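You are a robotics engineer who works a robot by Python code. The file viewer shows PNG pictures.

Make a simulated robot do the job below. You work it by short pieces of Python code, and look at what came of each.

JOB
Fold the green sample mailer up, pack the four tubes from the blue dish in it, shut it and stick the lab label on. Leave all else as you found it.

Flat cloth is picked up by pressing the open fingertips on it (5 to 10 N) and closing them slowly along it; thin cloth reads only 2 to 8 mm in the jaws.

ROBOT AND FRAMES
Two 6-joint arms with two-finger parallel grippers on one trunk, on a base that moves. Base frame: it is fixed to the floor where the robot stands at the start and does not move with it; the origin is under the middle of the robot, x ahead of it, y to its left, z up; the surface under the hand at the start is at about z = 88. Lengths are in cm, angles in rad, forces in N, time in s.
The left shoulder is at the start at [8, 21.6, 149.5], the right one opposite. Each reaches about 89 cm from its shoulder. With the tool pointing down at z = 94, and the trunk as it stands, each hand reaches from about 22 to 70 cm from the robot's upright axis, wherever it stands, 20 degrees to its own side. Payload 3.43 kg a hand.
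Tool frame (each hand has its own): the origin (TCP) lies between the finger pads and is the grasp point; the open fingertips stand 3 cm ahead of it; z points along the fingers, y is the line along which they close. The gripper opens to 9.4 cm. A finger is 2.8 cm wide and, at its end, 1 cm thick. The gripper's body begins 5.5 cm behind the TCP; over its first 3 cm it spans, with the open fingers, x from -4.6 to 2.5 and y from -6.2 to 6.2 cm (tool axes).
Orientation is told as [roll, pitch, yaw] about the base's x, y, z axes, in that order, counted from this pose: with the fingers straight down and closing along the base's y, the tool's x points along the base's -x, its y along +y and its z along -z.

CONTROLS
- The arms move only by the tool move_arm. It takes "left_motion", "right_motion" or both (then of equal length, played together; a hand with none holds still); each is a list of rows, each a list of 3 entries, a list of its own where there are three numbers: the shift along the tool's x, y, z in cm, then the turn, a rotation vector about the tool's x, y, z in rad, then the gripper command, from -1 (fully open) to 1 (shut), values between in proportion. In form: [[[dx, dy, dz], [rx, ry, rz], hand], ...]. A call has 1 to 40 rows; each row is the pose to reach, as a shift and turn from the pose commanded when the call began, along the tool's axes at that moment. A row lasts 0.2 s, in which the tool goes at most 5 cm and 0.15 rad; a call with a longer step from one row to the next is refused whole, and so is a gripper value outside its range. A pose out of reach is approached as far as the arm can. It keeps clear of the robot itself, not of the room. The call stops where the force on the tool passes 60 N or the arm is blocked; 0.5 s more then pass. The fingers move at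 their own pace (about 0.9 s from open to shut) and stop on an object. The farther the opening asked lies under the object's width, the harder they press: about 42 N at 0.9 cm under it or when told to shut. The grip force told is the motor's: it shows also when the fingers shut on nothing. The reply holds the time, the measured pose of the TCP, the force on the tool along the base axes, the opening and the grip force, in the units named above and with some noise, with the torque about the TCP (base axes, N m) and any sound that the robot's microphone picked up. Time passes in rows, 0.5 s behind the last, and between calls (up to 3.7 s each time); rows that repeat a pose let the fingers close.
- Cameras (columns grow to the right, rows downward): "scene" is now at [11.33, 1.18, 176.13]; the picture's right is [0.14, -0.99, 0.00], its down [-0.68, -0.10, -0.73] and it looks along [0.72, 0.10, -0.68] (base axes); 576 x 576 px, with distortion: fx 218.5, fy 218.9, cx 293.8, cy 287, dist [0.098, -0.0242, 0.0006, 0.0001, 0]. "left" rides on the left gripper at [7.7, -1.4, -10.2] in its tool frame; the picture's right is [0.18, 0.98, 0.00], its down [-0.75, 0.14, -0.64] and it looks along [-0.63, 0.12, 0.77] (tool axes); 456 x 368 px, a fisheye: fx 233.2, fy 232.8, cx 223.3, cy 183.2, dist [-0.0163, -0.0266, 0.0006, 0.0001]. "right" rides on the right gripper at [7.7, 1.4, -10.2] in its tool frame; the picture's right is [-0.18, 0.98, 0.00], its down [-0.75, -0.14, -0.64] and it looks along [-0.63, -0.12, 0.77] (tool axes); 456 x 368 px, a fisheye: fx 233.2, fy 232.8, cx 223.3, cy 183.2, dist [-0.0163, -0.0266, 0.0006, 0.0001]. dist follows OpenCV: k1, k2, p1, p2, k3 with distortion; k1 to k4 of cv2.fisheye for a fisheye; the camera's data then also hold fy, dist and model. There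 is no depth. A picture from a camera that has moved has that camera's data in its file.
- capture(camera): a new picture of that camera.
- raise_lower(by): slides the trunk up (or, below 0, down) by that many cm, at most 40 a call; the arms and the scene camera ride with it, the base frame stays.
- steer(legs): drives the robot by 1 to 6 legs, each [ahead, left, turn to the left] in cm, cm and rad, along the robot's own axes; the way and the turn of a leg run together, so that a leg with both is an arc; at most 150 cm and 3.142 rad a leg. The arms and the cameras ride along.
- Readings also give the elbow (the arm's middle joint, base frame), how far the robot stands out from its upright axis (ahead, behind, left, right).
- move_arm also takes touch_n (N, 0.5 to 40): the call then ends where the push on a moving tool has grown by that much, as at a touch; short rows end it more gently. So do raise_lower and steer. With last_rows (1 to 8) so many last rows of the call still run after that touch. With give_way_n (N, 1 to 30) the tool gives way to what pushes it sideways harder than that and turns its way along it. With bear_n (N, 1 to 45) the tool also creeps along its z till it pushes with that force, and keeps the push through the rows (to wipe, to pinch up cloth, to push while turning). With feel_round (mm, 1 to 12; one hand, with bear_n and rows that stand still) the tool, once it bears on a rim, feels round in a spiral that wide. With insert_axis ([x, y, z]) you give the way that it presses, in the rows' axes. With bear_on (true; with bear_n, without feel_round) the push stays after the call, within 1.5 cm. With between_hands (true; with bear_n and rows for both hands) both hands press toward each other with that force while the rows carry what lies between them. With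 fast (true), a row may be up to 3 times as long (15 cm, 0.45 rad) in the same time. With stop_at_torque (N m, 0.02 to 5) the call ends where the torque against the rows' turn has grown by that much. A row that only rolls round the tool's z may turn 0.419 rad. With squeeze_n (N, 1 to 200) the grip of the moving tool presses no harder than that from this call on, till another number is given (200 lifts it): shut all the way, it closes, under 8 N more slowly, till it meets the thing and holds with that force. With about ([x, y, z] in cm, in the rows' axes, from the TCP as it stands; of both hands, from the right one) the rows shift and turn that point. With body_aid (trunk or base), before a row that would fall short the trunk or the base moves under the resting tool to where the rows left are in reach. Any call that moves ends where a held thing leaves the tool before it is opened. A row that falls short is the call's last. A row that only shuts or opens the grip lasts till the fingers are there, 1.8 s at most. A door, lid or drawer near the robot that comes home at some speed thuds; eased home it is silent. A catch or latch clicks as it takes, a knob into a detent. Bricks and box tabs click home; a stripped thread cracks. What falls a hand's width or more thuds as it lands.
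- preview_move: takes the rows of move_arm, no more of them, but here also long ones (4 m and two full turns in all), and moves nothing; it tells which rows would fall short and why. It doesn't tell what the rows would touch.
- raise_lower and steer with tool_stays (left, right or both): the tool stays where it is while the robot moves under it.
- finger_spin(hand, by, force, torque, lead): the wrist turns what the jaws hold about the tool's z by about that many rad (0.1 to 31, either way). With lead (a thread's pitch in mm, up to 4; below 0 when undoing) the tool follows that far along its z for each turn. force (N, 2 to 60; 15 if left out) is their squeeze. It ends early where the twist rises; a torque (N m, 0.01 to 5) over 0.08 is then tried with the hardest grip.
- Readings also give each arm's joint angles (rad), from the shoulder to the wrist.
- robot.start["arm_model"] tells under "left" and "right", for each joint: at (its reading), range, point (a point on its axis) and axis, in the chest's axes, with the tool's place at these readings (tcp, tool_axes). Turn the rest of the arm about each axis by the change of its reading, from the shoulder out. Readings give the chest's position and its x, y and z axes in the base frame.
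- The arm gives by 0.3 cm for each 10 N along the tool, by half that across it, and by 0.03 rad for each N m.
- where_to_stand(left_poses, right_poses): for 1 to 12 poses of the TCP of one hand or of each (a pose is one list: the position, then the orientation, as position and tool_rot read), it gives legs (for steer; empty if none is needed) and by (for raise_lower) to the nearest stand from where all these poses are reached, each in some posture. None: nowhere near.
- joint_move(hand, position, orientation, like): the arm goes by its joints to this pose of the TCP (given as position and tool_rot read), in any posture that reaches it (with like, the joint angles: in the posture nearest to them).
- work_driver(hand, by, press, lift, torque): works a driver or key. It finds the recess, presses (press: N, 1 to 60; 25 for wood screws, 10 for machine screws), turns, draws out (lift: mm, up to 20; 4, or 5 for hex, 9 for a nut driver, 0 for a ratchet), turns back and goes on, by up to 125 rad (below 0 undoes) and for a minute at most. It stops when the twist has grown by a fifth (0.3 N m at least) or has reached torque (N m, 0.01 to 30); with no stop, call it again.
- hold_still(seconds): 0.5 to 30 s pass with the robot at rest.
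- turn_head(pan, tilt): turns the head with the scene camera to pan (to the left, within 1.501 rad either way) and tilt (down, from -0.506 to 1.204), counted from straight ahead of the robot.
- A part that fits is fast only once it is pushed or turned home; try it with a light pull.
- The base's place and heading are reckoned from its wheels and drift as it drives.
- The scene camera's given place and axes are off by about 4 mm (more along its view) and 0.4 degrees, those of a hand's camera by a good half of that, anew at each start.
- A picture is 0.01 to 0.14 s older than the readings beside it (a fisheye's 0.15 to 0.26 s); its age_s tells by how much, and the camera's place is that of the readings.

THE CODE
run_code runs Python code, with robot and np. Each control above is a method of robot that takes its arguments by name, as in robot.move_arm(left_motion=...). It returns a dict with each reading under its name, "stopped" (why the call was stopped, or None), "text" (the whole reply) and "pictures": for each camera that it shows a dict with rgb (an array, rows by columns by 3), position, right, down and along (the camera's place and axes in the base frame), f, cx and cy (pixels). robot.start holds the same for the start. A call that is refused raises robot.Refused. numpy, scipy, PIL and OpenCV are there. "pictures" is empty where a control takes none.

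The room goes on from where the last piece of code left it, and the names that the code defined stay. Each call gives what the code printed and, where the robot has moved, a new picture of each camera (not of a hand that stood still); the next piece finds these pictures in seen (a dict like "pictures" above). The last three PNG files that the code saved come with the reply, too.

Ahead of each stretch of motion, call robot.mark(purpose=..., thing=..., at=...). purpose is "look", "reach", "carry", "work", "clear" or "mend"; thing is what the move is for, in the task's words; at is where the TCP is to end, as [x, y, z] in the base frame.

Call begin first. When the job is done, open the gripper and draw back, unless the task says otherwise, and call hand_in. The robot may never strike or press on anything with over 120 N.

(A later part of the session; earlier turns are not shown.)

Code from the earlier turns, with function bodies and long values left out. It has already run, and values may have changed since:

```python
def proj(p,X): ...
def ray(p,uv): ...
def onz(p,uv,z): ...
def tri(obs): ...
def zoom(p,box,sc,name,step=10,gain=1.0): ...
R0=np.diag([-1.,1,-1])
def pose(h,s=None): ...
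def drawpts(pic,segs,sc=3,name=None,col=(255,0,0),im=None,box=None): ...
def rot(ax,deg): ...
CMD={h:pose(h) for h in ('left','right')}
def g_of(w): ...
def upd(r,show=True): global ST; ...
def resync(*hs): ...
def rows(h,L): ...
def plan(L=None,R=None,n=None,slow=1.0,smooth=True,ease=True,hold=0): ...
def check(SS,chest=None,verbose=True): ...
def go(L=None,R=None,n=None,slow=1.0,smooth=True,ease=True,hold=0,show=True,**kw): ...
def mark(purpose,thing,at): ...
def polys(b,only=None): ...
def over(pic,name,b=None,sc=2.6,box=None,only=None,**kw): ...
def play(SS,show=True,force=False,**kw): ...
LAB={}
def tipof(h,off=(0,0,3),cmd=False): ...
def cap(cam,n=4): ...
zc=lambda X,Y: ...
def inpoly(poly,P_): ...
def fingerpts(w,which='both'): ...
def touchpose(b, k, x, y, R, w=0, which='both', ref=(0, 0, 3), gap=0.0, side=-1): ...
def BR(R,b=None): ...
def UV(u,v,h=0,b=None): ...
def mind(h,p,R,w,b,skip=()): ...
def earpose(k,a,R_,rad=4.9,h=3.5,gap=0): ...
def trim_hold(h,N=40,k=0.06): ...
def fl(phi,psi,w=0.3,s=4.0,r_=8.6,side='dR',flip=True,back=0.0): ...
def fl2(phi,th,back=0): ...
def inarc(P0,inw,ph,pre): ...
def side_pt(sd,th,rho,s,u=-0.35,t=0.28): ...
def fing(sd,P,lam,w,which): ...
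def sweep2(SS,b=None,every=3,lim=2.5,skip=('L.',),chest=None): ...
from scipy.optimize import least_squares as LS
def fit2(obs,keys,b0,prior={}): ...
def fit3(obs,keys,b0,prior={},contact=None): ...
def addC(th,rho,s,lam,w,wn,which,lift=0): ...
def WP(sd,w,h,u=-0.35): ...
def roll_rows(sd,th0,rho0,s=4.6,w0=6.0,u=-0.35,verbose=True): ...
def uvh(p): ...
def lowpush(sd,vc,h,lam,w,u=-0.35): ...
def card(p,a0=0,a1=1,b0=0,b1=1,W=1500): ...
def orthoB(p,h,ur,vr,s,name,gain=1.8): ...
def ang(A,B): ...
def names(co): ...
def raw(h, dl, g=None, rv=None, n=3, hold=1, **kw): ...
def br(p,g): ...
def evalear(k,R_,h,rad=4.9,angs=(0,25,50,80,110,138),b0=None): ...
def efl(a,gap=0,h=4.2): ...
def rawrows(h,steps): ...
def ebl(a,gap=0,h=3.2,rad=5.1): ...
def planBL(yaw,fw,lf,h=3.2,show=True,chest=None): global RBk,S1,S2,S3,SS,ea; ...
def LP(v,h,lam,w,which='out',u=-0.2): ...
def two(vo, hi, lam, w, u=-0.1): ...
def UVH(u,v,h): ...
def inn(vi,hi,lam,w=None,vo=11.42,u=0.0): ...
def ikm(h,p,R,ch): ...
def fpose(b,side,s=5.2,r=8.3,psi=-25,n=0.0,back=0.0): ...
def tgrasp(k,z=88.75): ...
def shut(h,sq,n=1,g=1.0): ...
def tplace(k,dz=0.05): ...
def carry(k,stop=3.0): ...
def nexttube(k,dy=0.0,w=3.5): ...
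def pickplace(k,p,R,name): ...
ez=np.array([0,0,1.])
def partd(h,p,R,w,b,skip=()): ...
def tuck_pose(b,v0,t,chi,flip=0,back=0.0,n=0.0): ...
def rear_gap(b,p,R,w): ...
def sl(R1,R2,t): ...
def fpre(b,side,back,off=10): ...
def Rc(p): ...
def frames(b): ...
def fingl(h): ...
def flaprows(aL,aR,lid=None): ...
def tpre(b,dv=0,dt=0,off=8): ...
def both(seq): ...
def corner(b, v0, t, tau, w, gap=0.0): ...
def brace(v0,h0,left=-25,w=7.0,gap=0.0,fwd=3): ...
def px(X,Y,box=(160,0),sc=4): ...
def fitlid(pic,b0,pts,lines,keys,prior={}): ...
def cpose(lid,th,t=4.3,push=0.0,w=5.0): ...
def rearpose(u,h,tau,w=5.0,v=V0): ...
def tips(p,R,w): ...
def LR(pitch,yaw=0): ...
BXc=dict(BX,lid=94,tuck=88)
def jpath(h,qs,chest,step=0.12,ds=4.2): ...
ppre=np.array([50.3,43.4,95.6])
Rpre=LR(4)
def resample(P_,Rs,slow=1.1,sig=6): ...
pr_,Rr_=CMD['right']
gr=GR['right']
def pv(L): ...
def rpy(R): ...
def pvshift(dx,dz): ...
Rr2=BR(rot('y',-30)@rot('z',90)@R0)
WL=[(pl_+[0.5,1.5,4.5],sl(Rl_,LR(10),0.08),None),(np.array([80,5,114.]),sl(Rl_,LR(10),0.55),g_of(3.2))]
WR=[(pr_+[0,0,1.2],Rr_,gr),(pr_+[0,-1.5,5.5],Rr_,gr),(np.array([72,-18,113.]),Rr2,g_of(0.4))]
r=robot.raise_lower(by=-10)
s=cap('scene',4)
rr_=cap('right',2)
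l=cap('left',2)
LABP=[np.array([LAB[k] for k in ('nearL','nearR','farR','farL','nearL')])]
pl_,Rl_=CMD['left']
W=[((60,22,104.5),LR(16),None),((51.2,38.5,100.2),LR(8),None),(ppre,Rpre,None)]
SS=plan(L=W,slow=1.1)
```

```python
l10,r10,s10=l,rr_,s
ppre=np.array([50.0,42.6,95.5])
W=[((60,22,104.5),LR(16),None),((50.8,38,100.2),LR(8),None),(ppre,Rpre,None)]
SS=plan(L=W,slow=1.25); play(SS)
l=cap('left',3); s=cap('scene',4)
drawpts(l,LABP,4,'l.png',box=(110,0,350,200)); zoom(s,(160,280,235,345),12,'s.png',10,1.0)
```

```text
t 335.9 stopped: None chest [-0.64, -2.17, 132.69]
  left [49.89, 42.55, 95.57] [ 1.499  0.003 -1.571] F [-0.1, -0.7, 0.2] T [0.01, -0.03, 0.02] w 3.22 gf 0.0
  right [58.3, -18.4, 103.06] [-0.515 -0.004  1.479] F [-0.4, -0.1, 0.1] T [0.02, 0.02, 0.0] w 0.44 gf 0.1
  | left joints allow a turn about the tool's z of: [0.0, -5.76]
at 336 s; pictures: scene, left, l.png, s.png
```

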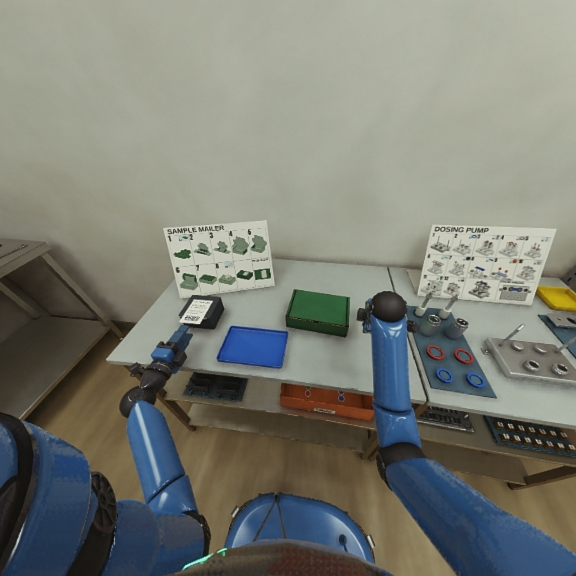

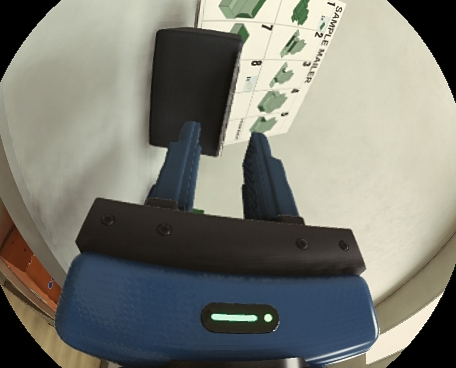

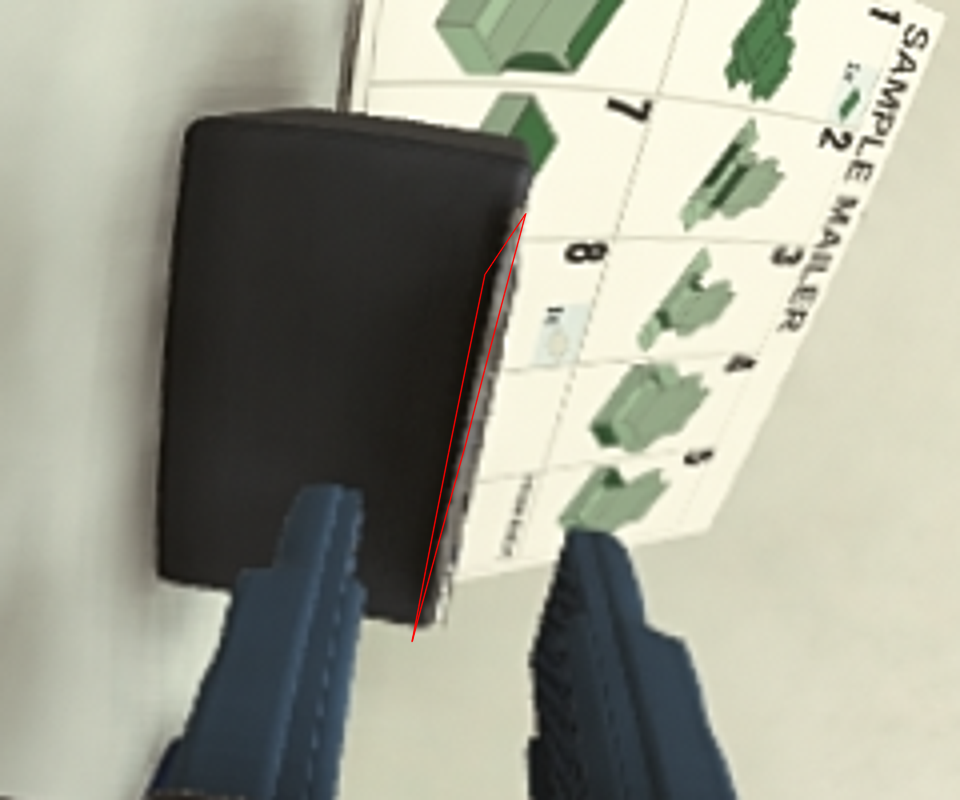

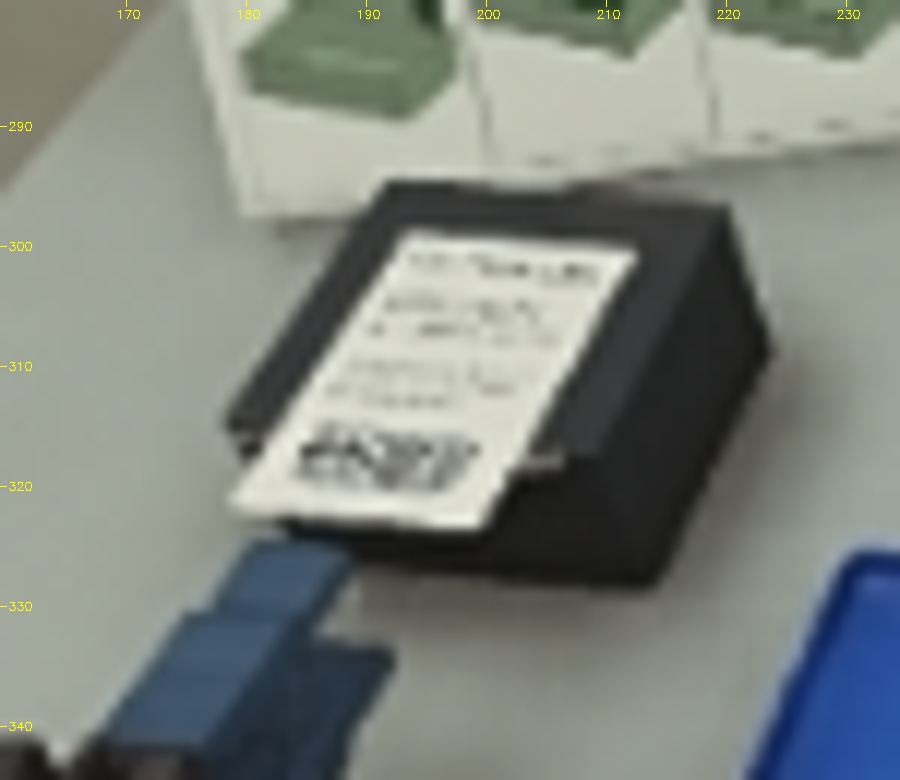

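```python
l11,s11=l,s
zoom(l11,(200,25,270,170),8,'l.png',10,1.6)
for k_,a,b_ in (('nearL',(242,52.5),(178.4,321.8)),('nearR',(221,155),(199.8,323.6)),('standTL',(241.5,38.5),(178.3,314.7)),('standTR',(217.5,156),(208,317.5)),('standBR',(149.5,144),(214,328.3))):
    print(k_,*tri([(l11,a),(s11,b_)]))
for z in (95.2,95.4): print(z,[np.ravel(onz(s11,uv,z)).round(2) for uv in ((178.4,321.8),(199.8,323.6),(212.8,300.4),(193,298.6))])
print(np.ravel(onz(l11,(149.5,144),88)),np.ravel(onz(l11,(156.5,31),88)),l11['position'])
```

```text
nearL [56.39458249 47.61348774 94.86260599] [array([-9.6,  7.2]), array([-2.3, -1.3])]
nearR [56.27814893 39.16301212 95.16738264] [array([-4.7,  3.6]), array([-0.9, -1.1])]
standTL [59.20341334 48.79589018 94.91096905] [array([-4.5,  3.3]), array([-1.2, -0.6])]
standTR [59.12728851 37.32993482 95.07788022] [array([-2.4,  1.8]), array([-0.5, -0.6])]
standBR [59.64820503 37.04185337 87.8568326 ] [array([-1.7,  1.3]), array([-0.3, -0.5])]
95.2 [array([55.72, 46.29, 95.2 ]), array([55.83, 38.61, 95.2 ]), array([67.13, 38.7 , 95.2 ]), array([67.1 , 46.64, 95.2 ])]
95.4 [array([55.58, 46.14, 95.4 ]), array([55.69, 38.49, 95.4 ]), array([66.95, 38.58, 95.4 ]), array([66.93, 46.49, 95.4 ])]
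[59.77912031 37.15217733 88.        ] [59.67338824 48.86384219 88.        ] [39.7  50.22 94.94]
at 336 s; pictures: l.png
```

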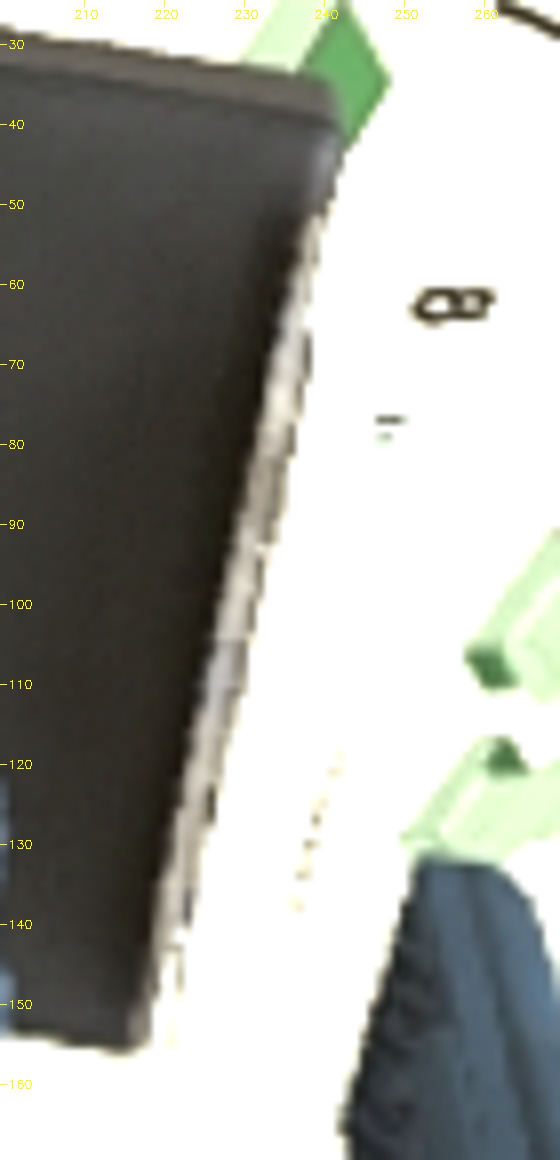

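```python
def onx(p,uv,x):
    d=ray(p,uv)[0]; return (p['position']+d*(x-p['position'][0])/d[0]).round(2)
for x in (55.8,56.5): print(x,[onx(l11,uv,x) for uv in ((238.3,68),(230,103),(223.2,125),(221,154))])
print('stand top',[onx(l11,uv,59.5) for uv in ((241.8,39),(218,155))],[onx(l11,uv,59.5) for uv in ((237,52),(219,140))])
print('scene stand',[np.ravel(onz(s11,uv,95.3)).round(2) for uv in ((178.3,314.7),(208,317.5),(220,296.5),(191.5,294.5))],np.ravel(onz(s11,(214,328.3),88)).round(2))
p,R=pose('left'); print(proj(s11,p+R@[0,1.6+1,3]),proj(s11,p+R@[1.4,2.6,3]),proj(s11,p+R@[-1.4,2.6,3]))
```

```text
55.8 [array([55.8 , 47.2 , 95.37]), array([55.8 , 44.49, 95.32]), array([55.8 , 42.62, 95.17]), array([55.8 , 40.01, 95.46])]
56.5 [array([56.5 , 47.07, 95.39]), array([56.5 , 44.24, 95.34]), array([56.5 , 42.29, 95.18]), array([56.5 , 39.57, 95.49])]
stand top [array([59.5 , 49.1 , 95.23]), array([59.5 , 37.48, 95.31])] [array([59.5 , 47.88, 95.08]), array([59.5 , 39.21, 95.11])]
scene stand [array([58.69, 47.92, 95.3 ]), array([58.7 , 36.89, 95.3 ]), array([69.44, 36.7 , 95.3 ]), array([69.09, 48.2 , 95.3 ])] [59.33 36.77 88.  ]
[182.11281046 324.05692968] [178.02335996 323.65913547] [186.20183168 324.45640347]
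at 336 s; pictures: none, as the robot has not moved
```

```python
pg=np.array([55.15,43.2,95.4]); Rg=LR(3)
mark('reach','lab label',pg)
r=go(L=[(pg+[-2.2,0,0.05],Rg,g_of(2.4)),(pg,Rg,g_of(2.4))],n=5)
l=cap('left',2); zoom(l,(170,20,300,220),5,'l.png',10,1.5)
```

```text
t 337.9 stopped: None chest [-0.64, -2.16, 132.68]
  left [54.85, 43.23, 95.38] [ 1.517  0.005 -1.572] F [-0.6, -1.2, -0.4] T [-0.01, 0.02, 0.02] w 2.41 gf 0.0
  right [58.31, -18.39, 103.05] [-0.515 -0.004  1.48 ] F [-0.8, 0.1, 0.7] T [0.03, 0.01, -0.01] w 0.44 gf 0.0
  | left joints allow a turn about the tool's z of: [0.0, -5.934]
at 338 s; pictures: scene, left, l.png
```

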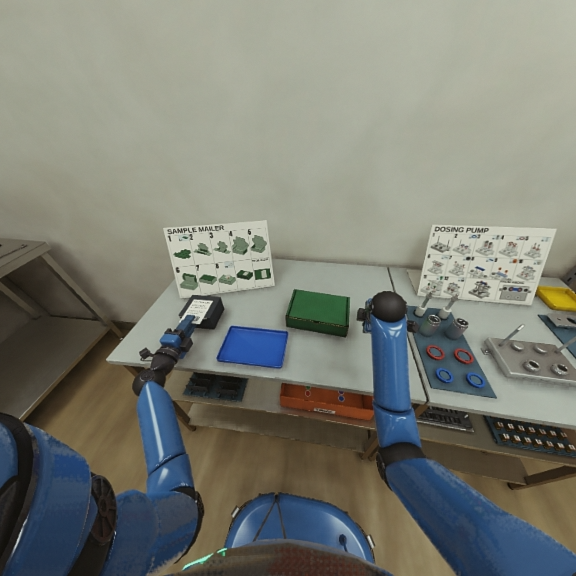

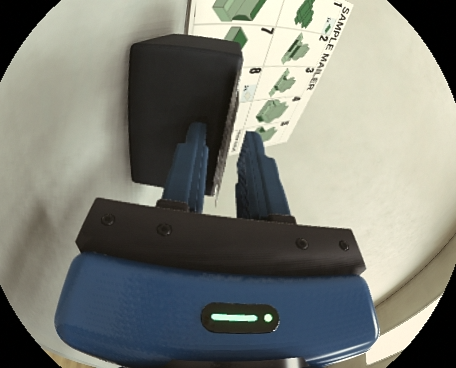

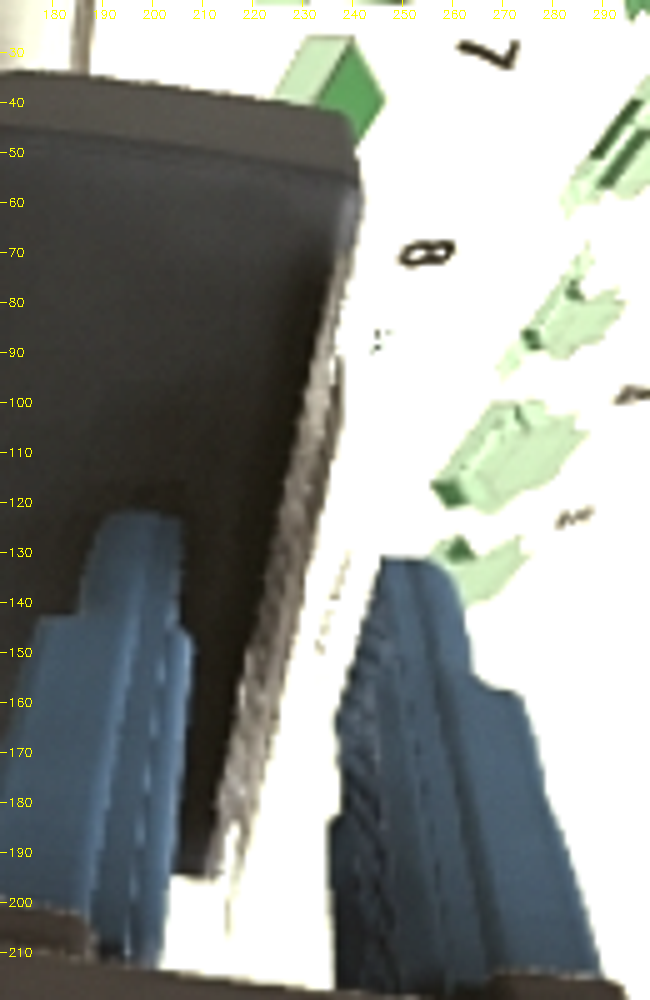

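```python
l12=l
print('nearR',*tri([(l11,(221,155)),(l12,(215.2,206))])); print('standTR',*tri([(l11,(217.5,156)),(l12,(212.5,194.5))])); print('standTL',*tri([(l11,(241.5,39)),(l12,(241,56.5))]))
print('nearL',*tri([(l11,(238.5,66)),(l12,(238.3,92))])); print(tipof('left'))
s=cap('scene',4); zoom(s,(160,280,235,345),12,'s.png',10,1.0)
```

```text
nearR [55.25570036 40.26684614 95.49152442] [array([0.3, 0. ]), array([-0.5, -0. ])]
standTR [59.34605937 37.45759071 95.33805472] [array([0.6, 0. ]), array([-0.7, -0. ])]
standTL [57.44267411 49.2256168  95.22277007] [array([ 0.6, -0.1]), array([-0.8,  0.1])]
nearL [57.94768939 46.99051456 95.4906936 ] [array([ 1.1, -0.1]), array([-1.5,  0.2])]
[57.84565878 43.22720076 95.21869087]
at 338 s; pictures: s.png
```

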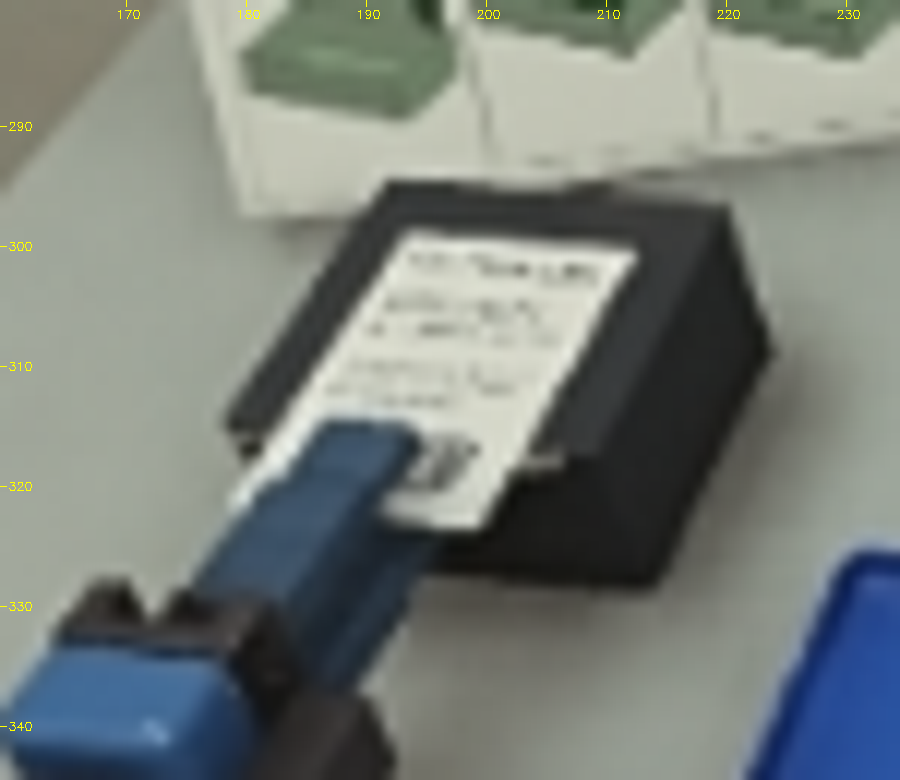

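```python
r=shut('left',30)
p0,R0_=CMD['left']
S=[(p0+d,R0_,1.0) for d in np.array([[-0.2,0,0.15],[-0.6,0,0.45],[-1.2,0,0.9],[-1.8,0,1.5],[-2.3,0,2.1],[-2.7,0,2.7]])]
mark('carry','lab label',UVH(-6.5,-1.6,8.9)); r=play({'left':S},touch_n=8)
l=cap('left',2); s=cap('scene',3); zoom(l,(130,0,330,220),4.5,'l.png',10,1.3); zoom(s,(160,280,235,345),12,'s.png',10,1.0)
```

```text
t 339.9 stopped: None chest [-0.7, -2.2, 132.69]
  left [54.97, 43.2, 95.77] [ 1.53   0.003 -1.573] F [-1.1, 0.2, 3.5] T [-0.01, -0.44, -0.02] w 0.01 gf 19.9
  right [58.26, -18.42, 103.06] [-0.516 -0.004  1.478] F [0.0, -0.1, 0.0] T [0.0, 0.01, -0.01] w 0.44 gf 0.1
  | left joints allow a turn about the tool's z of: [0.0, -5.934]
t 341.9 stopped: None chest [-0.65, -2.17, 132.69]
  left [52.37, 43.38, 98.17] [ 1.515  0.004 -1.573] F [-0.6, -0.5, -0.6] T [0.01, 0.02, 0.02] w 0.01 gf 18.3
  right [58.3, -18.4, 103.06] [-0.516 -0.004  1.478] F [0.1, -0.7, 0.1] T [-0.01, -0.01, -0.02] w 0.44 gf 0.1
  | left joints allow a turn about the tool's z of: [0.175, -5.76]
at 342 s; pictures: scene, left, l.png, s.png
```

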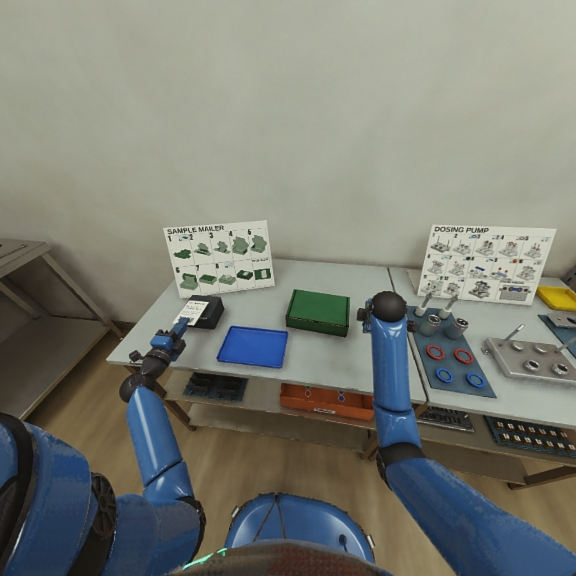

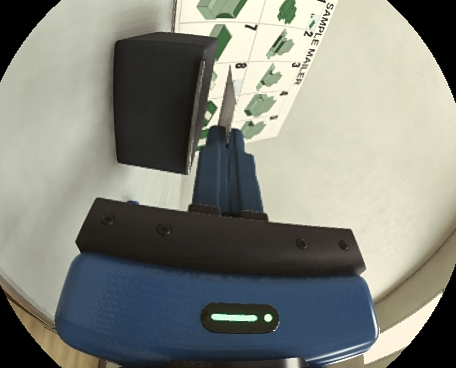

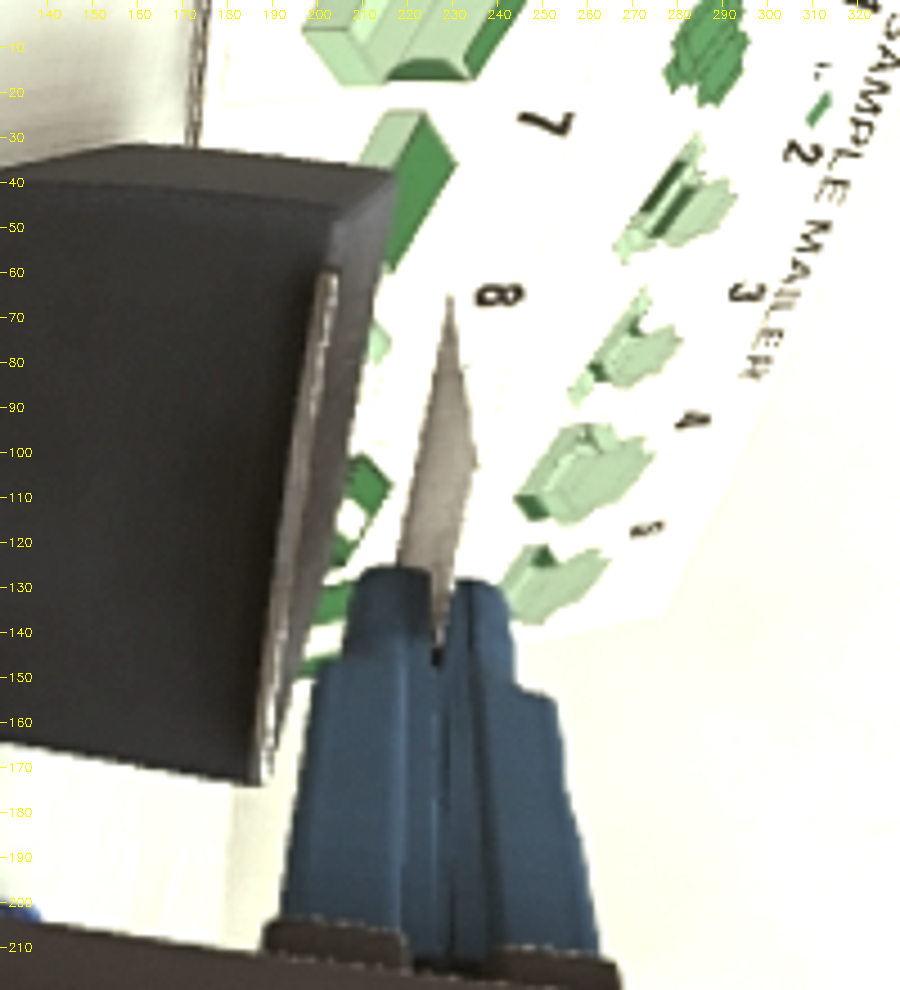

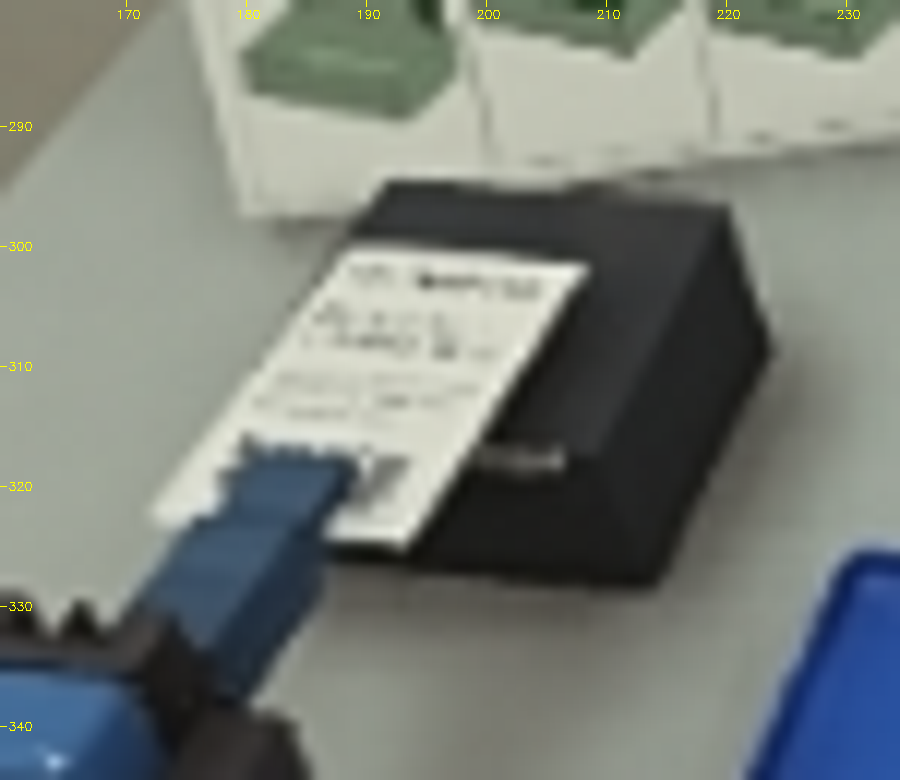

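```python
l13,s13=l,s; p,R=pose('left')
print('finger',proj(s13,p+R@[1.4,1.0,3]),proj(s13,p+R@[-1.4,1.0,3]))
def lab_c(x):
    dx,dz,a,w,L=x; c,s_=np.cos(a),np.sin(a)
    return np.array([[dx+c*i*w/2+s_*j*L,0,dz-s_*i*w/2+c*j*L] for i,j in ((1,0),(-1,0),(-1,1),(1,1))])
def fun(x):
    C=lab_c(x[:5])@R.T+p; b=x[5:7]
    r=list((proj(s13,C)+b-np.array([(172,322.7),(193.5,325.3),(208.5,301.5),(188.3,300)])).ravel())
    r+=list((proj(s13,np.array([[1.4,0.9,3],[-1.4,0.9,3]])@R.T+p)+b-np.array([(180.3,317.5),(189,318)])).ravel())
    u=proj(l13,C); r+=[(u[3][1]-65)/2,(u[0][1]-103)/3,(u[2][1]-125)/4]
    return np.array(r)
o=LS(fun,[0,1,0,7.5,11,2,1]); print(o.x.round(3),o.fun.round(1)); LIN=o.x[:5]
print(proj(l13,lab_c(LIN)@R.T+p).round(1))
zoom(l10,(70,0,270,220),5,'l.png',10,1.5); zoom(s13,(275,280,360,345),11,'s.png',10,1.6)
```

```text
finger [178.26118852 315.94180323] [186.31643003 316.73767731]
[-1.8000e-02  1.1940e+00  1.0000e-02  7.2980e+00  1.1269e+01  2.2150e+00
  1.3530e+00] [-0.1  0.  -0.3 -0.6 -0.4  0.2  0.8  0.   0.3 -0.  -0.4  0.3 -0.8  0.3
  0.9]
[[234.5 103.9]
 [211.8 204.1]
 [216.1 128.6]
 [229.4  63.5]]
at 342 s; pictures: l.png, s.png
```

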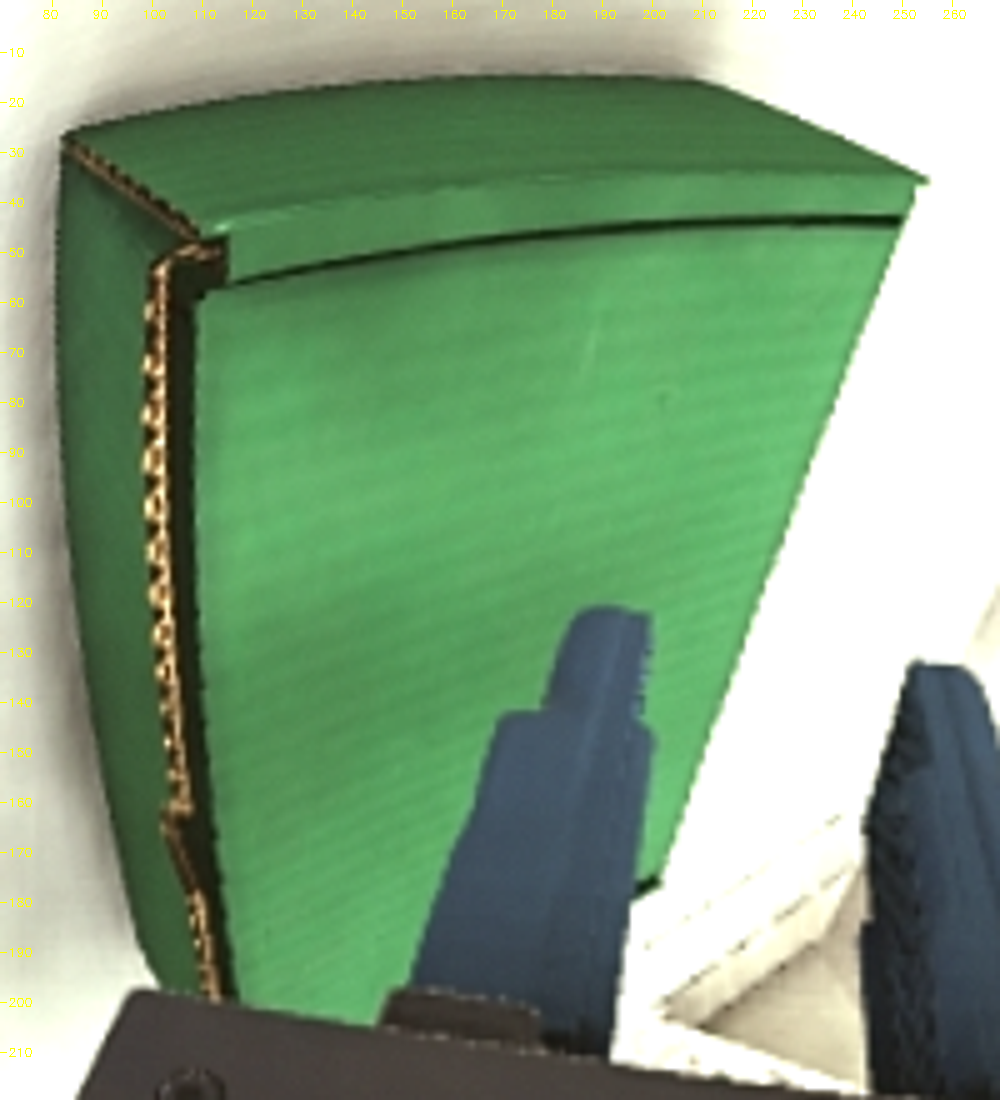

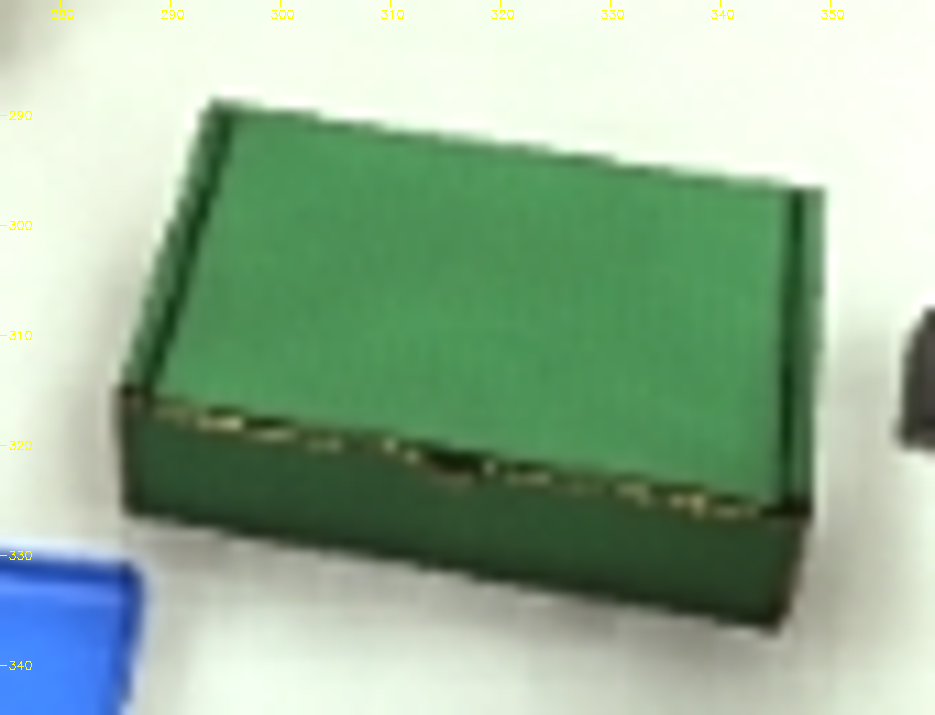

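```python
obs=[((255,35.5),'base',(7.35,11.7,6.9)),((110,46.5),'base',(-7.3,11.7,6.9)),((82,27),'base',(-7.4,11.65,-0.25)),((208,15.5),'base',(7.4,11.65,-0.25)),((202,176),'base',(7.6,-10.6,7.0)),((104.5,163),'base',(-7.4,1.5,6.8)),((109,179),'base',(-7.4,-1.5,6.8))]
bf=fitlid(l10,BXc,obs,[],('x','y','yaw'))
BXl=bf
obs=[((293.7,288.3),'base',(7.35,11.7,6.9)),((349.3,296.6),'base',(7.35,-11.7,6.9)),((345.3,337.2),'base',(-7.4,-11.65,-0.25)),((285.8,326),'base',(-7.4,11.65,-0.25)),((284.9,314.7),'base',(-7.3,11.7,6.9)),((348.4,326.3),'base',(-7.3,-11.7,6.9))]
BXs=fitlid(s13,BXc,obs,[],('x','y','yaw'))
BX=dict(BXl); eu=UV(1,0)-UV(0,0); ev=UV(0,1)-UV(0,0)
print('lid front-left',[uvh(onz(l10,(109,59),z)) for z in (94.6,94.9,95.2)],'back-left',uvh(onz(l10,(250,45),95.4)))
```

```text
{'x': 69.82, 'y': -2.85, 'yaw': -5.6} [-1.5  1.8 -1.1 -1.7 -2.5 -1.  -1.4  1.2  0.3  1.   3.6 -3.   1.7  2.4]
{'x': 70.0, 'y': -2.64, 'yaw': -4.88} [-0.5 -0.3  0.8  0.   0.2  0.4 -0.6  0.4 -0.3 -0.3  0.4 -0.6]
lid front-left [array([-6.96, 10.43,  6.32]), array([-7.09, 10.56,  6.62]), array([-7.22, 10.7 ,  6.92])] back-left [ 6.94 10.86  7.12]
at 342 s; pictures: none, as the robot has not moved
```

```python
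BX=dict(BX,x=69.9,y=-2.75,yaw=-5.2); BXc=dict(BX); eu=UV(1,0)-UV(0,0); ev=UV(0,1)-UV(0,0)
def labpose(dh,du=0,dv=0,dyaw=0,pitch=10):
    R=LR(pitch,BX['yaw']-0.6+dyaw); C=lab_c(LIN); far=(C[2]+C[3])/2
    return UVH(5.8+du,-1.6+dv,7.1+dh)-R@far,R
def presspose(u,h,tau=18,v=-1.6):
    R=BR(rot('y',-tau)@rot('z',90)@R0); yf=R[:,1]*np.sign(-R[0,1]); return UVH(u,v,h)-yf*0.9-R[:,2]*3,R
ph,Rh=labpose(1.2); p0,R0_=CMD['left']
WL=[((52,38,101.3),LR(7),None),((57,16,101.8),LR(10,-3),None),(ph+[-0.5,1.5,2.0],Rh,None),(ph,Rh,None)]
pp_,Rp_=presspose(4.4,11.5)
WR=[((66,-13,105),None,1.0),(pp_+[0,-1,1.5],Rp_,1.0),(pp_,Rp_,1.0)]
SS=plan(L=WL,R=WR,slow=1.35); check(SS); sweep2(SS,BXc,2,2.0,skip=('L.elbow',))
for (a,b_,_),(c_,d_,_) in zip(SS['left'],SS['right']): print(uvh(a+b_@[0,0,12.45]),uvh(c_+d_@[0,0,3]))
print(robot.preview_move(left_motion=rows('left',SS['left']),right_motion=rows('right',SS['right']))['text'])
```

```text
left rows 16 err 0.00 margin 0.25 jump 0.21 elbow 96.3 q [-0.53  0.18  0.    1.66 -0.8  -0.61 -0.79]
right rows 16 err 0.00 margin 0.13 jump 0.12 elbow 100.6 q [-0.31  0.99  0.    0.91 -0.12 -1.6  -1.19]
0 L e0.0 m0.25; R e0.0 m0.13
2 L e0.0 m0.51; R e0.0 m0.14
4 L e0.0 m0.43; R e0.0 m0.17
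6 L e0.0 m0.42; R e0.0 m0.22
8 L e0.0 m0.46; R e0.0 m0.24
10 L e0.0 m0.56; R e0.0 m0.29
12 L e0.0 m0.71; R e0.0 m0.35; L.f+/R.body 7.1
14 L e0.0 m0.87; R e0.0 m0.39; L.body/R.fore 6.5
15 L e0.0 m0.91; R e0.0 m0.40; L.body/R.fore 6.9
[-9.22 44.56  9.63] [ -8.42 -16.33  12.32]
[-9.29 42.28 11.02] [ -7.48 -15.63  12.68]
[-9.11 39.08 11.53] [ -6.25 -14.67  13.14]
[-8.47 35.66 11.58] [ -5.04 -13.69  13.53]
[-7.49 32.14 11.59] [ -3.85 -12.68  13.83]
[-6.27 28.56 11.57] [ -2.67 -11.65  14.03]
[-4.92 24.96 11.52] [ -1.52 -10.59  14.11]
[-3.55 21.38 11.45] [-0.33 -9.47 14.06]
[-2.26 17.87 11.36] [ 1.02 -8.27 13.99]
[-0.9  14.26 11.33] [ 2.39 -7.03 13.9 ]
[ 0.6  10.54 11.24] [ 3.65 -5.79 13.79]
[ 2.13  6.88 11.07] [ 4.66 -4.58 13.64]
[ 3.58  3.48 10.81] [ 5.26 -3.47 13.46]
[ 4.84  0.51 10.44] [ 5.34 -2.47 13.22]
[ 5.58 -1.22  9.17] [ 5.28 -1.81 12.18]
[ 5.79 -1.69  8.3 ] [ 5.26 -1.6  11.78]
every row is in reach
at 342 s; pictures: scene
```

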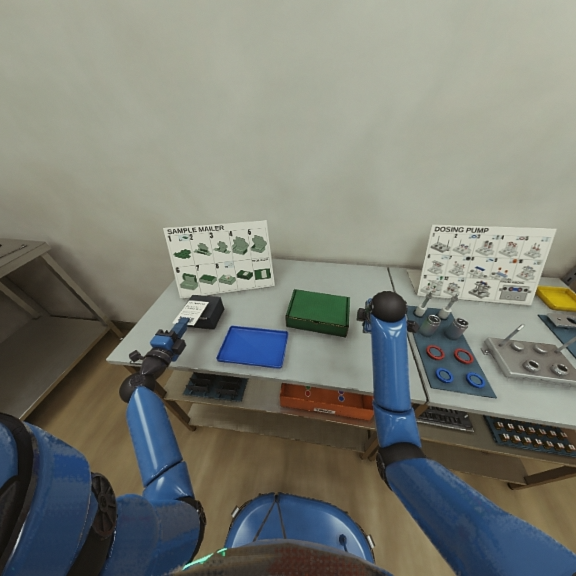

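```python
mark('carry','lab label',labpose(0)[0]); play(SS)
l=cap('left',3); rr_=cap('right',3); s=cap('scene',3)
def labw(): p,R=pose('left'); C=lab_c(LIN)@R.T+p; return np.r_[C,C[:1]]
TOP=[np.array([UVH(u,v,h) for u,v,h in ((7.4,11.7,6.9),(7.4,-11.7,6.9),(-7.4,-11.7,6.9),(-7.4,11.7,6.9),(7.4,11.7,6.9))])]
drawpts(rr_,[labw()]+TOP,2.6,'r.png',box=(100,0,456,240)); drawpts(l,[labw()]+TOP,3,'l.png',box=(100,0,340,260))
```

```text
t 345.6 stopped: None chest [-0.64, -2.16, 132.69]
  left [63.09, -3.61, 98.79] [ 1.401  0.003 -1.673] F [0.2, 0.8, -0.7] T [-0.01, -0.03, -0.01] w 0.01 gf 18.3
  right [74.09, -4.66, 102.67] [-0.317  0.     1.479] F [0.4, 0.1, 0.6] T [-0.04, -0.02, 0.02] w 0.0 gf 0.1
  | left joints allow a turn about the tool's z of: [2.094, -3.665] | right joints allow a turn about the tool's z of: [4.189, -1.745]
at 346 s; pictures: scene, right, left, r.png, l.png
```

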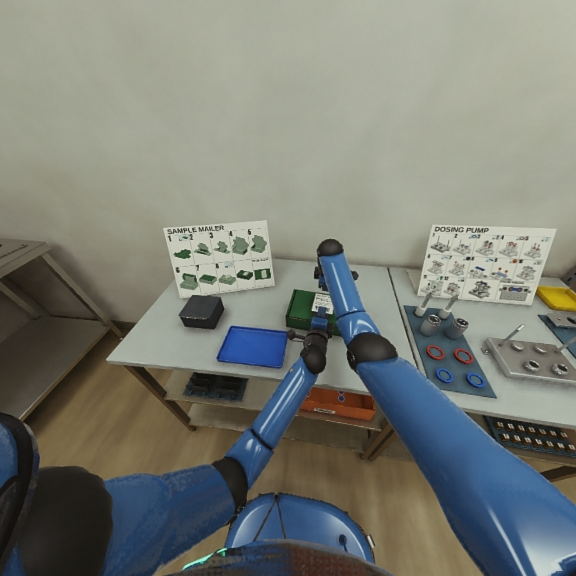

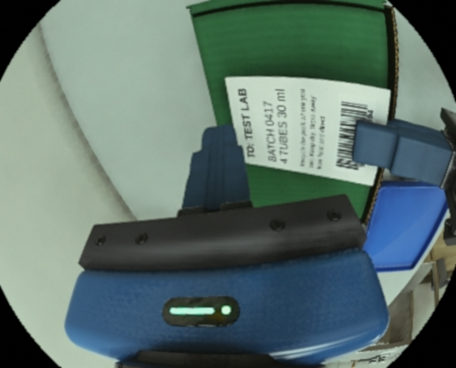

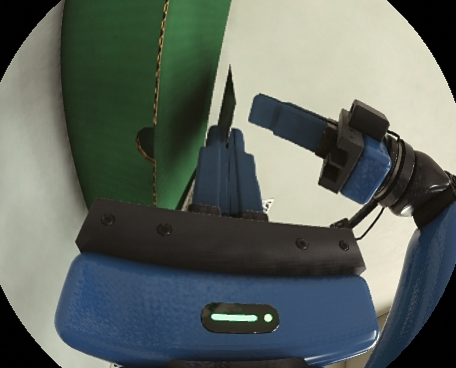

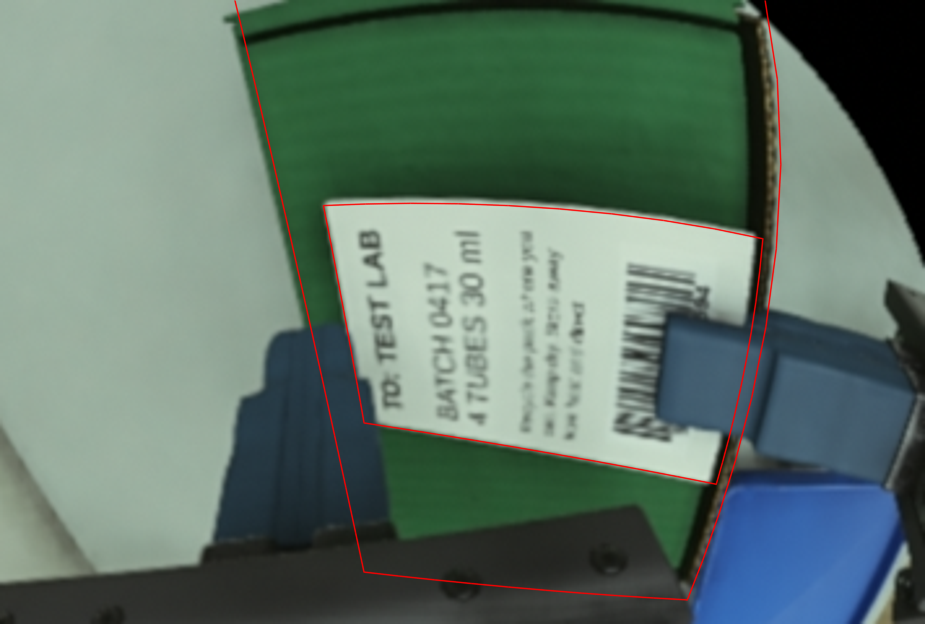

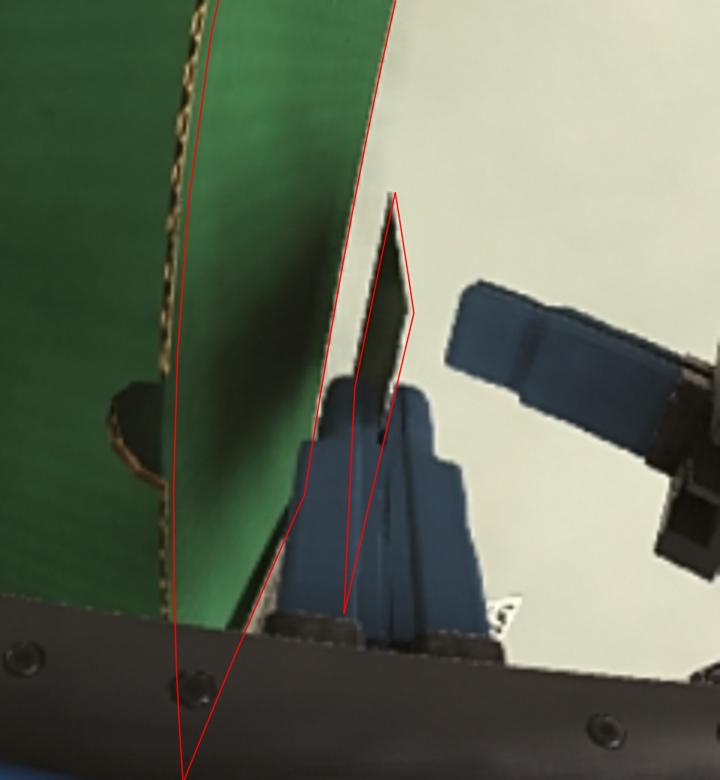

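```python
p0,R0_=CMD['left']; ds=(0.35,0.7,0.95,1.15,1.3,1.42)
SL=[(p0-ez*d,R0_,1.0) for d in ds]; SR=[(*presspose(4.4,h),1.0) for h in (11,10.5,10,9.5,9.1,8.8)]
r=play({'left':SL,'right':SR},touch_n=2.0)
print([uvh(c) for c in labw()[:4]])
l=cap('left',3); rr_=cap('right',3)
zoom(l,(140,20,300,220),5,'l.png',10,1.6); zoom(rr_,(170,0,456,220),3.5,'r.png',20,1.2)
```

```text
t 347.4 stopped: None chest [-0.66, -2.17, 132.69]
  left [63.36, -3.65, 97.35] [ 1.397  0.003 -1.672] F [-0.6, -0.7, 0.4] T [-0.1, -0.07, -0.01] w 0.01 gf 18.5
  right [74.04, -4.88, 99.99] [-0.317  0.     1.479] F [-0.1, 0.1, 0.3] T [0.01, 0.03, 0.02] w 0.0 gf 0.1
  | left joints allow a turn about the tool's z of: [2.269, -3.665] | right joints allow a turn about the tool's z of: [4.189, -1.745]
[array([-5.25,  2.13,  8.88]), array([-5.26, -5.17,  8.85]), array([ 5.84, -5.17,  6.9 ]), array([5.85, 2.13, 6.93])]
at 347 s; pictures: scene, right, left, l.png, r.png
```

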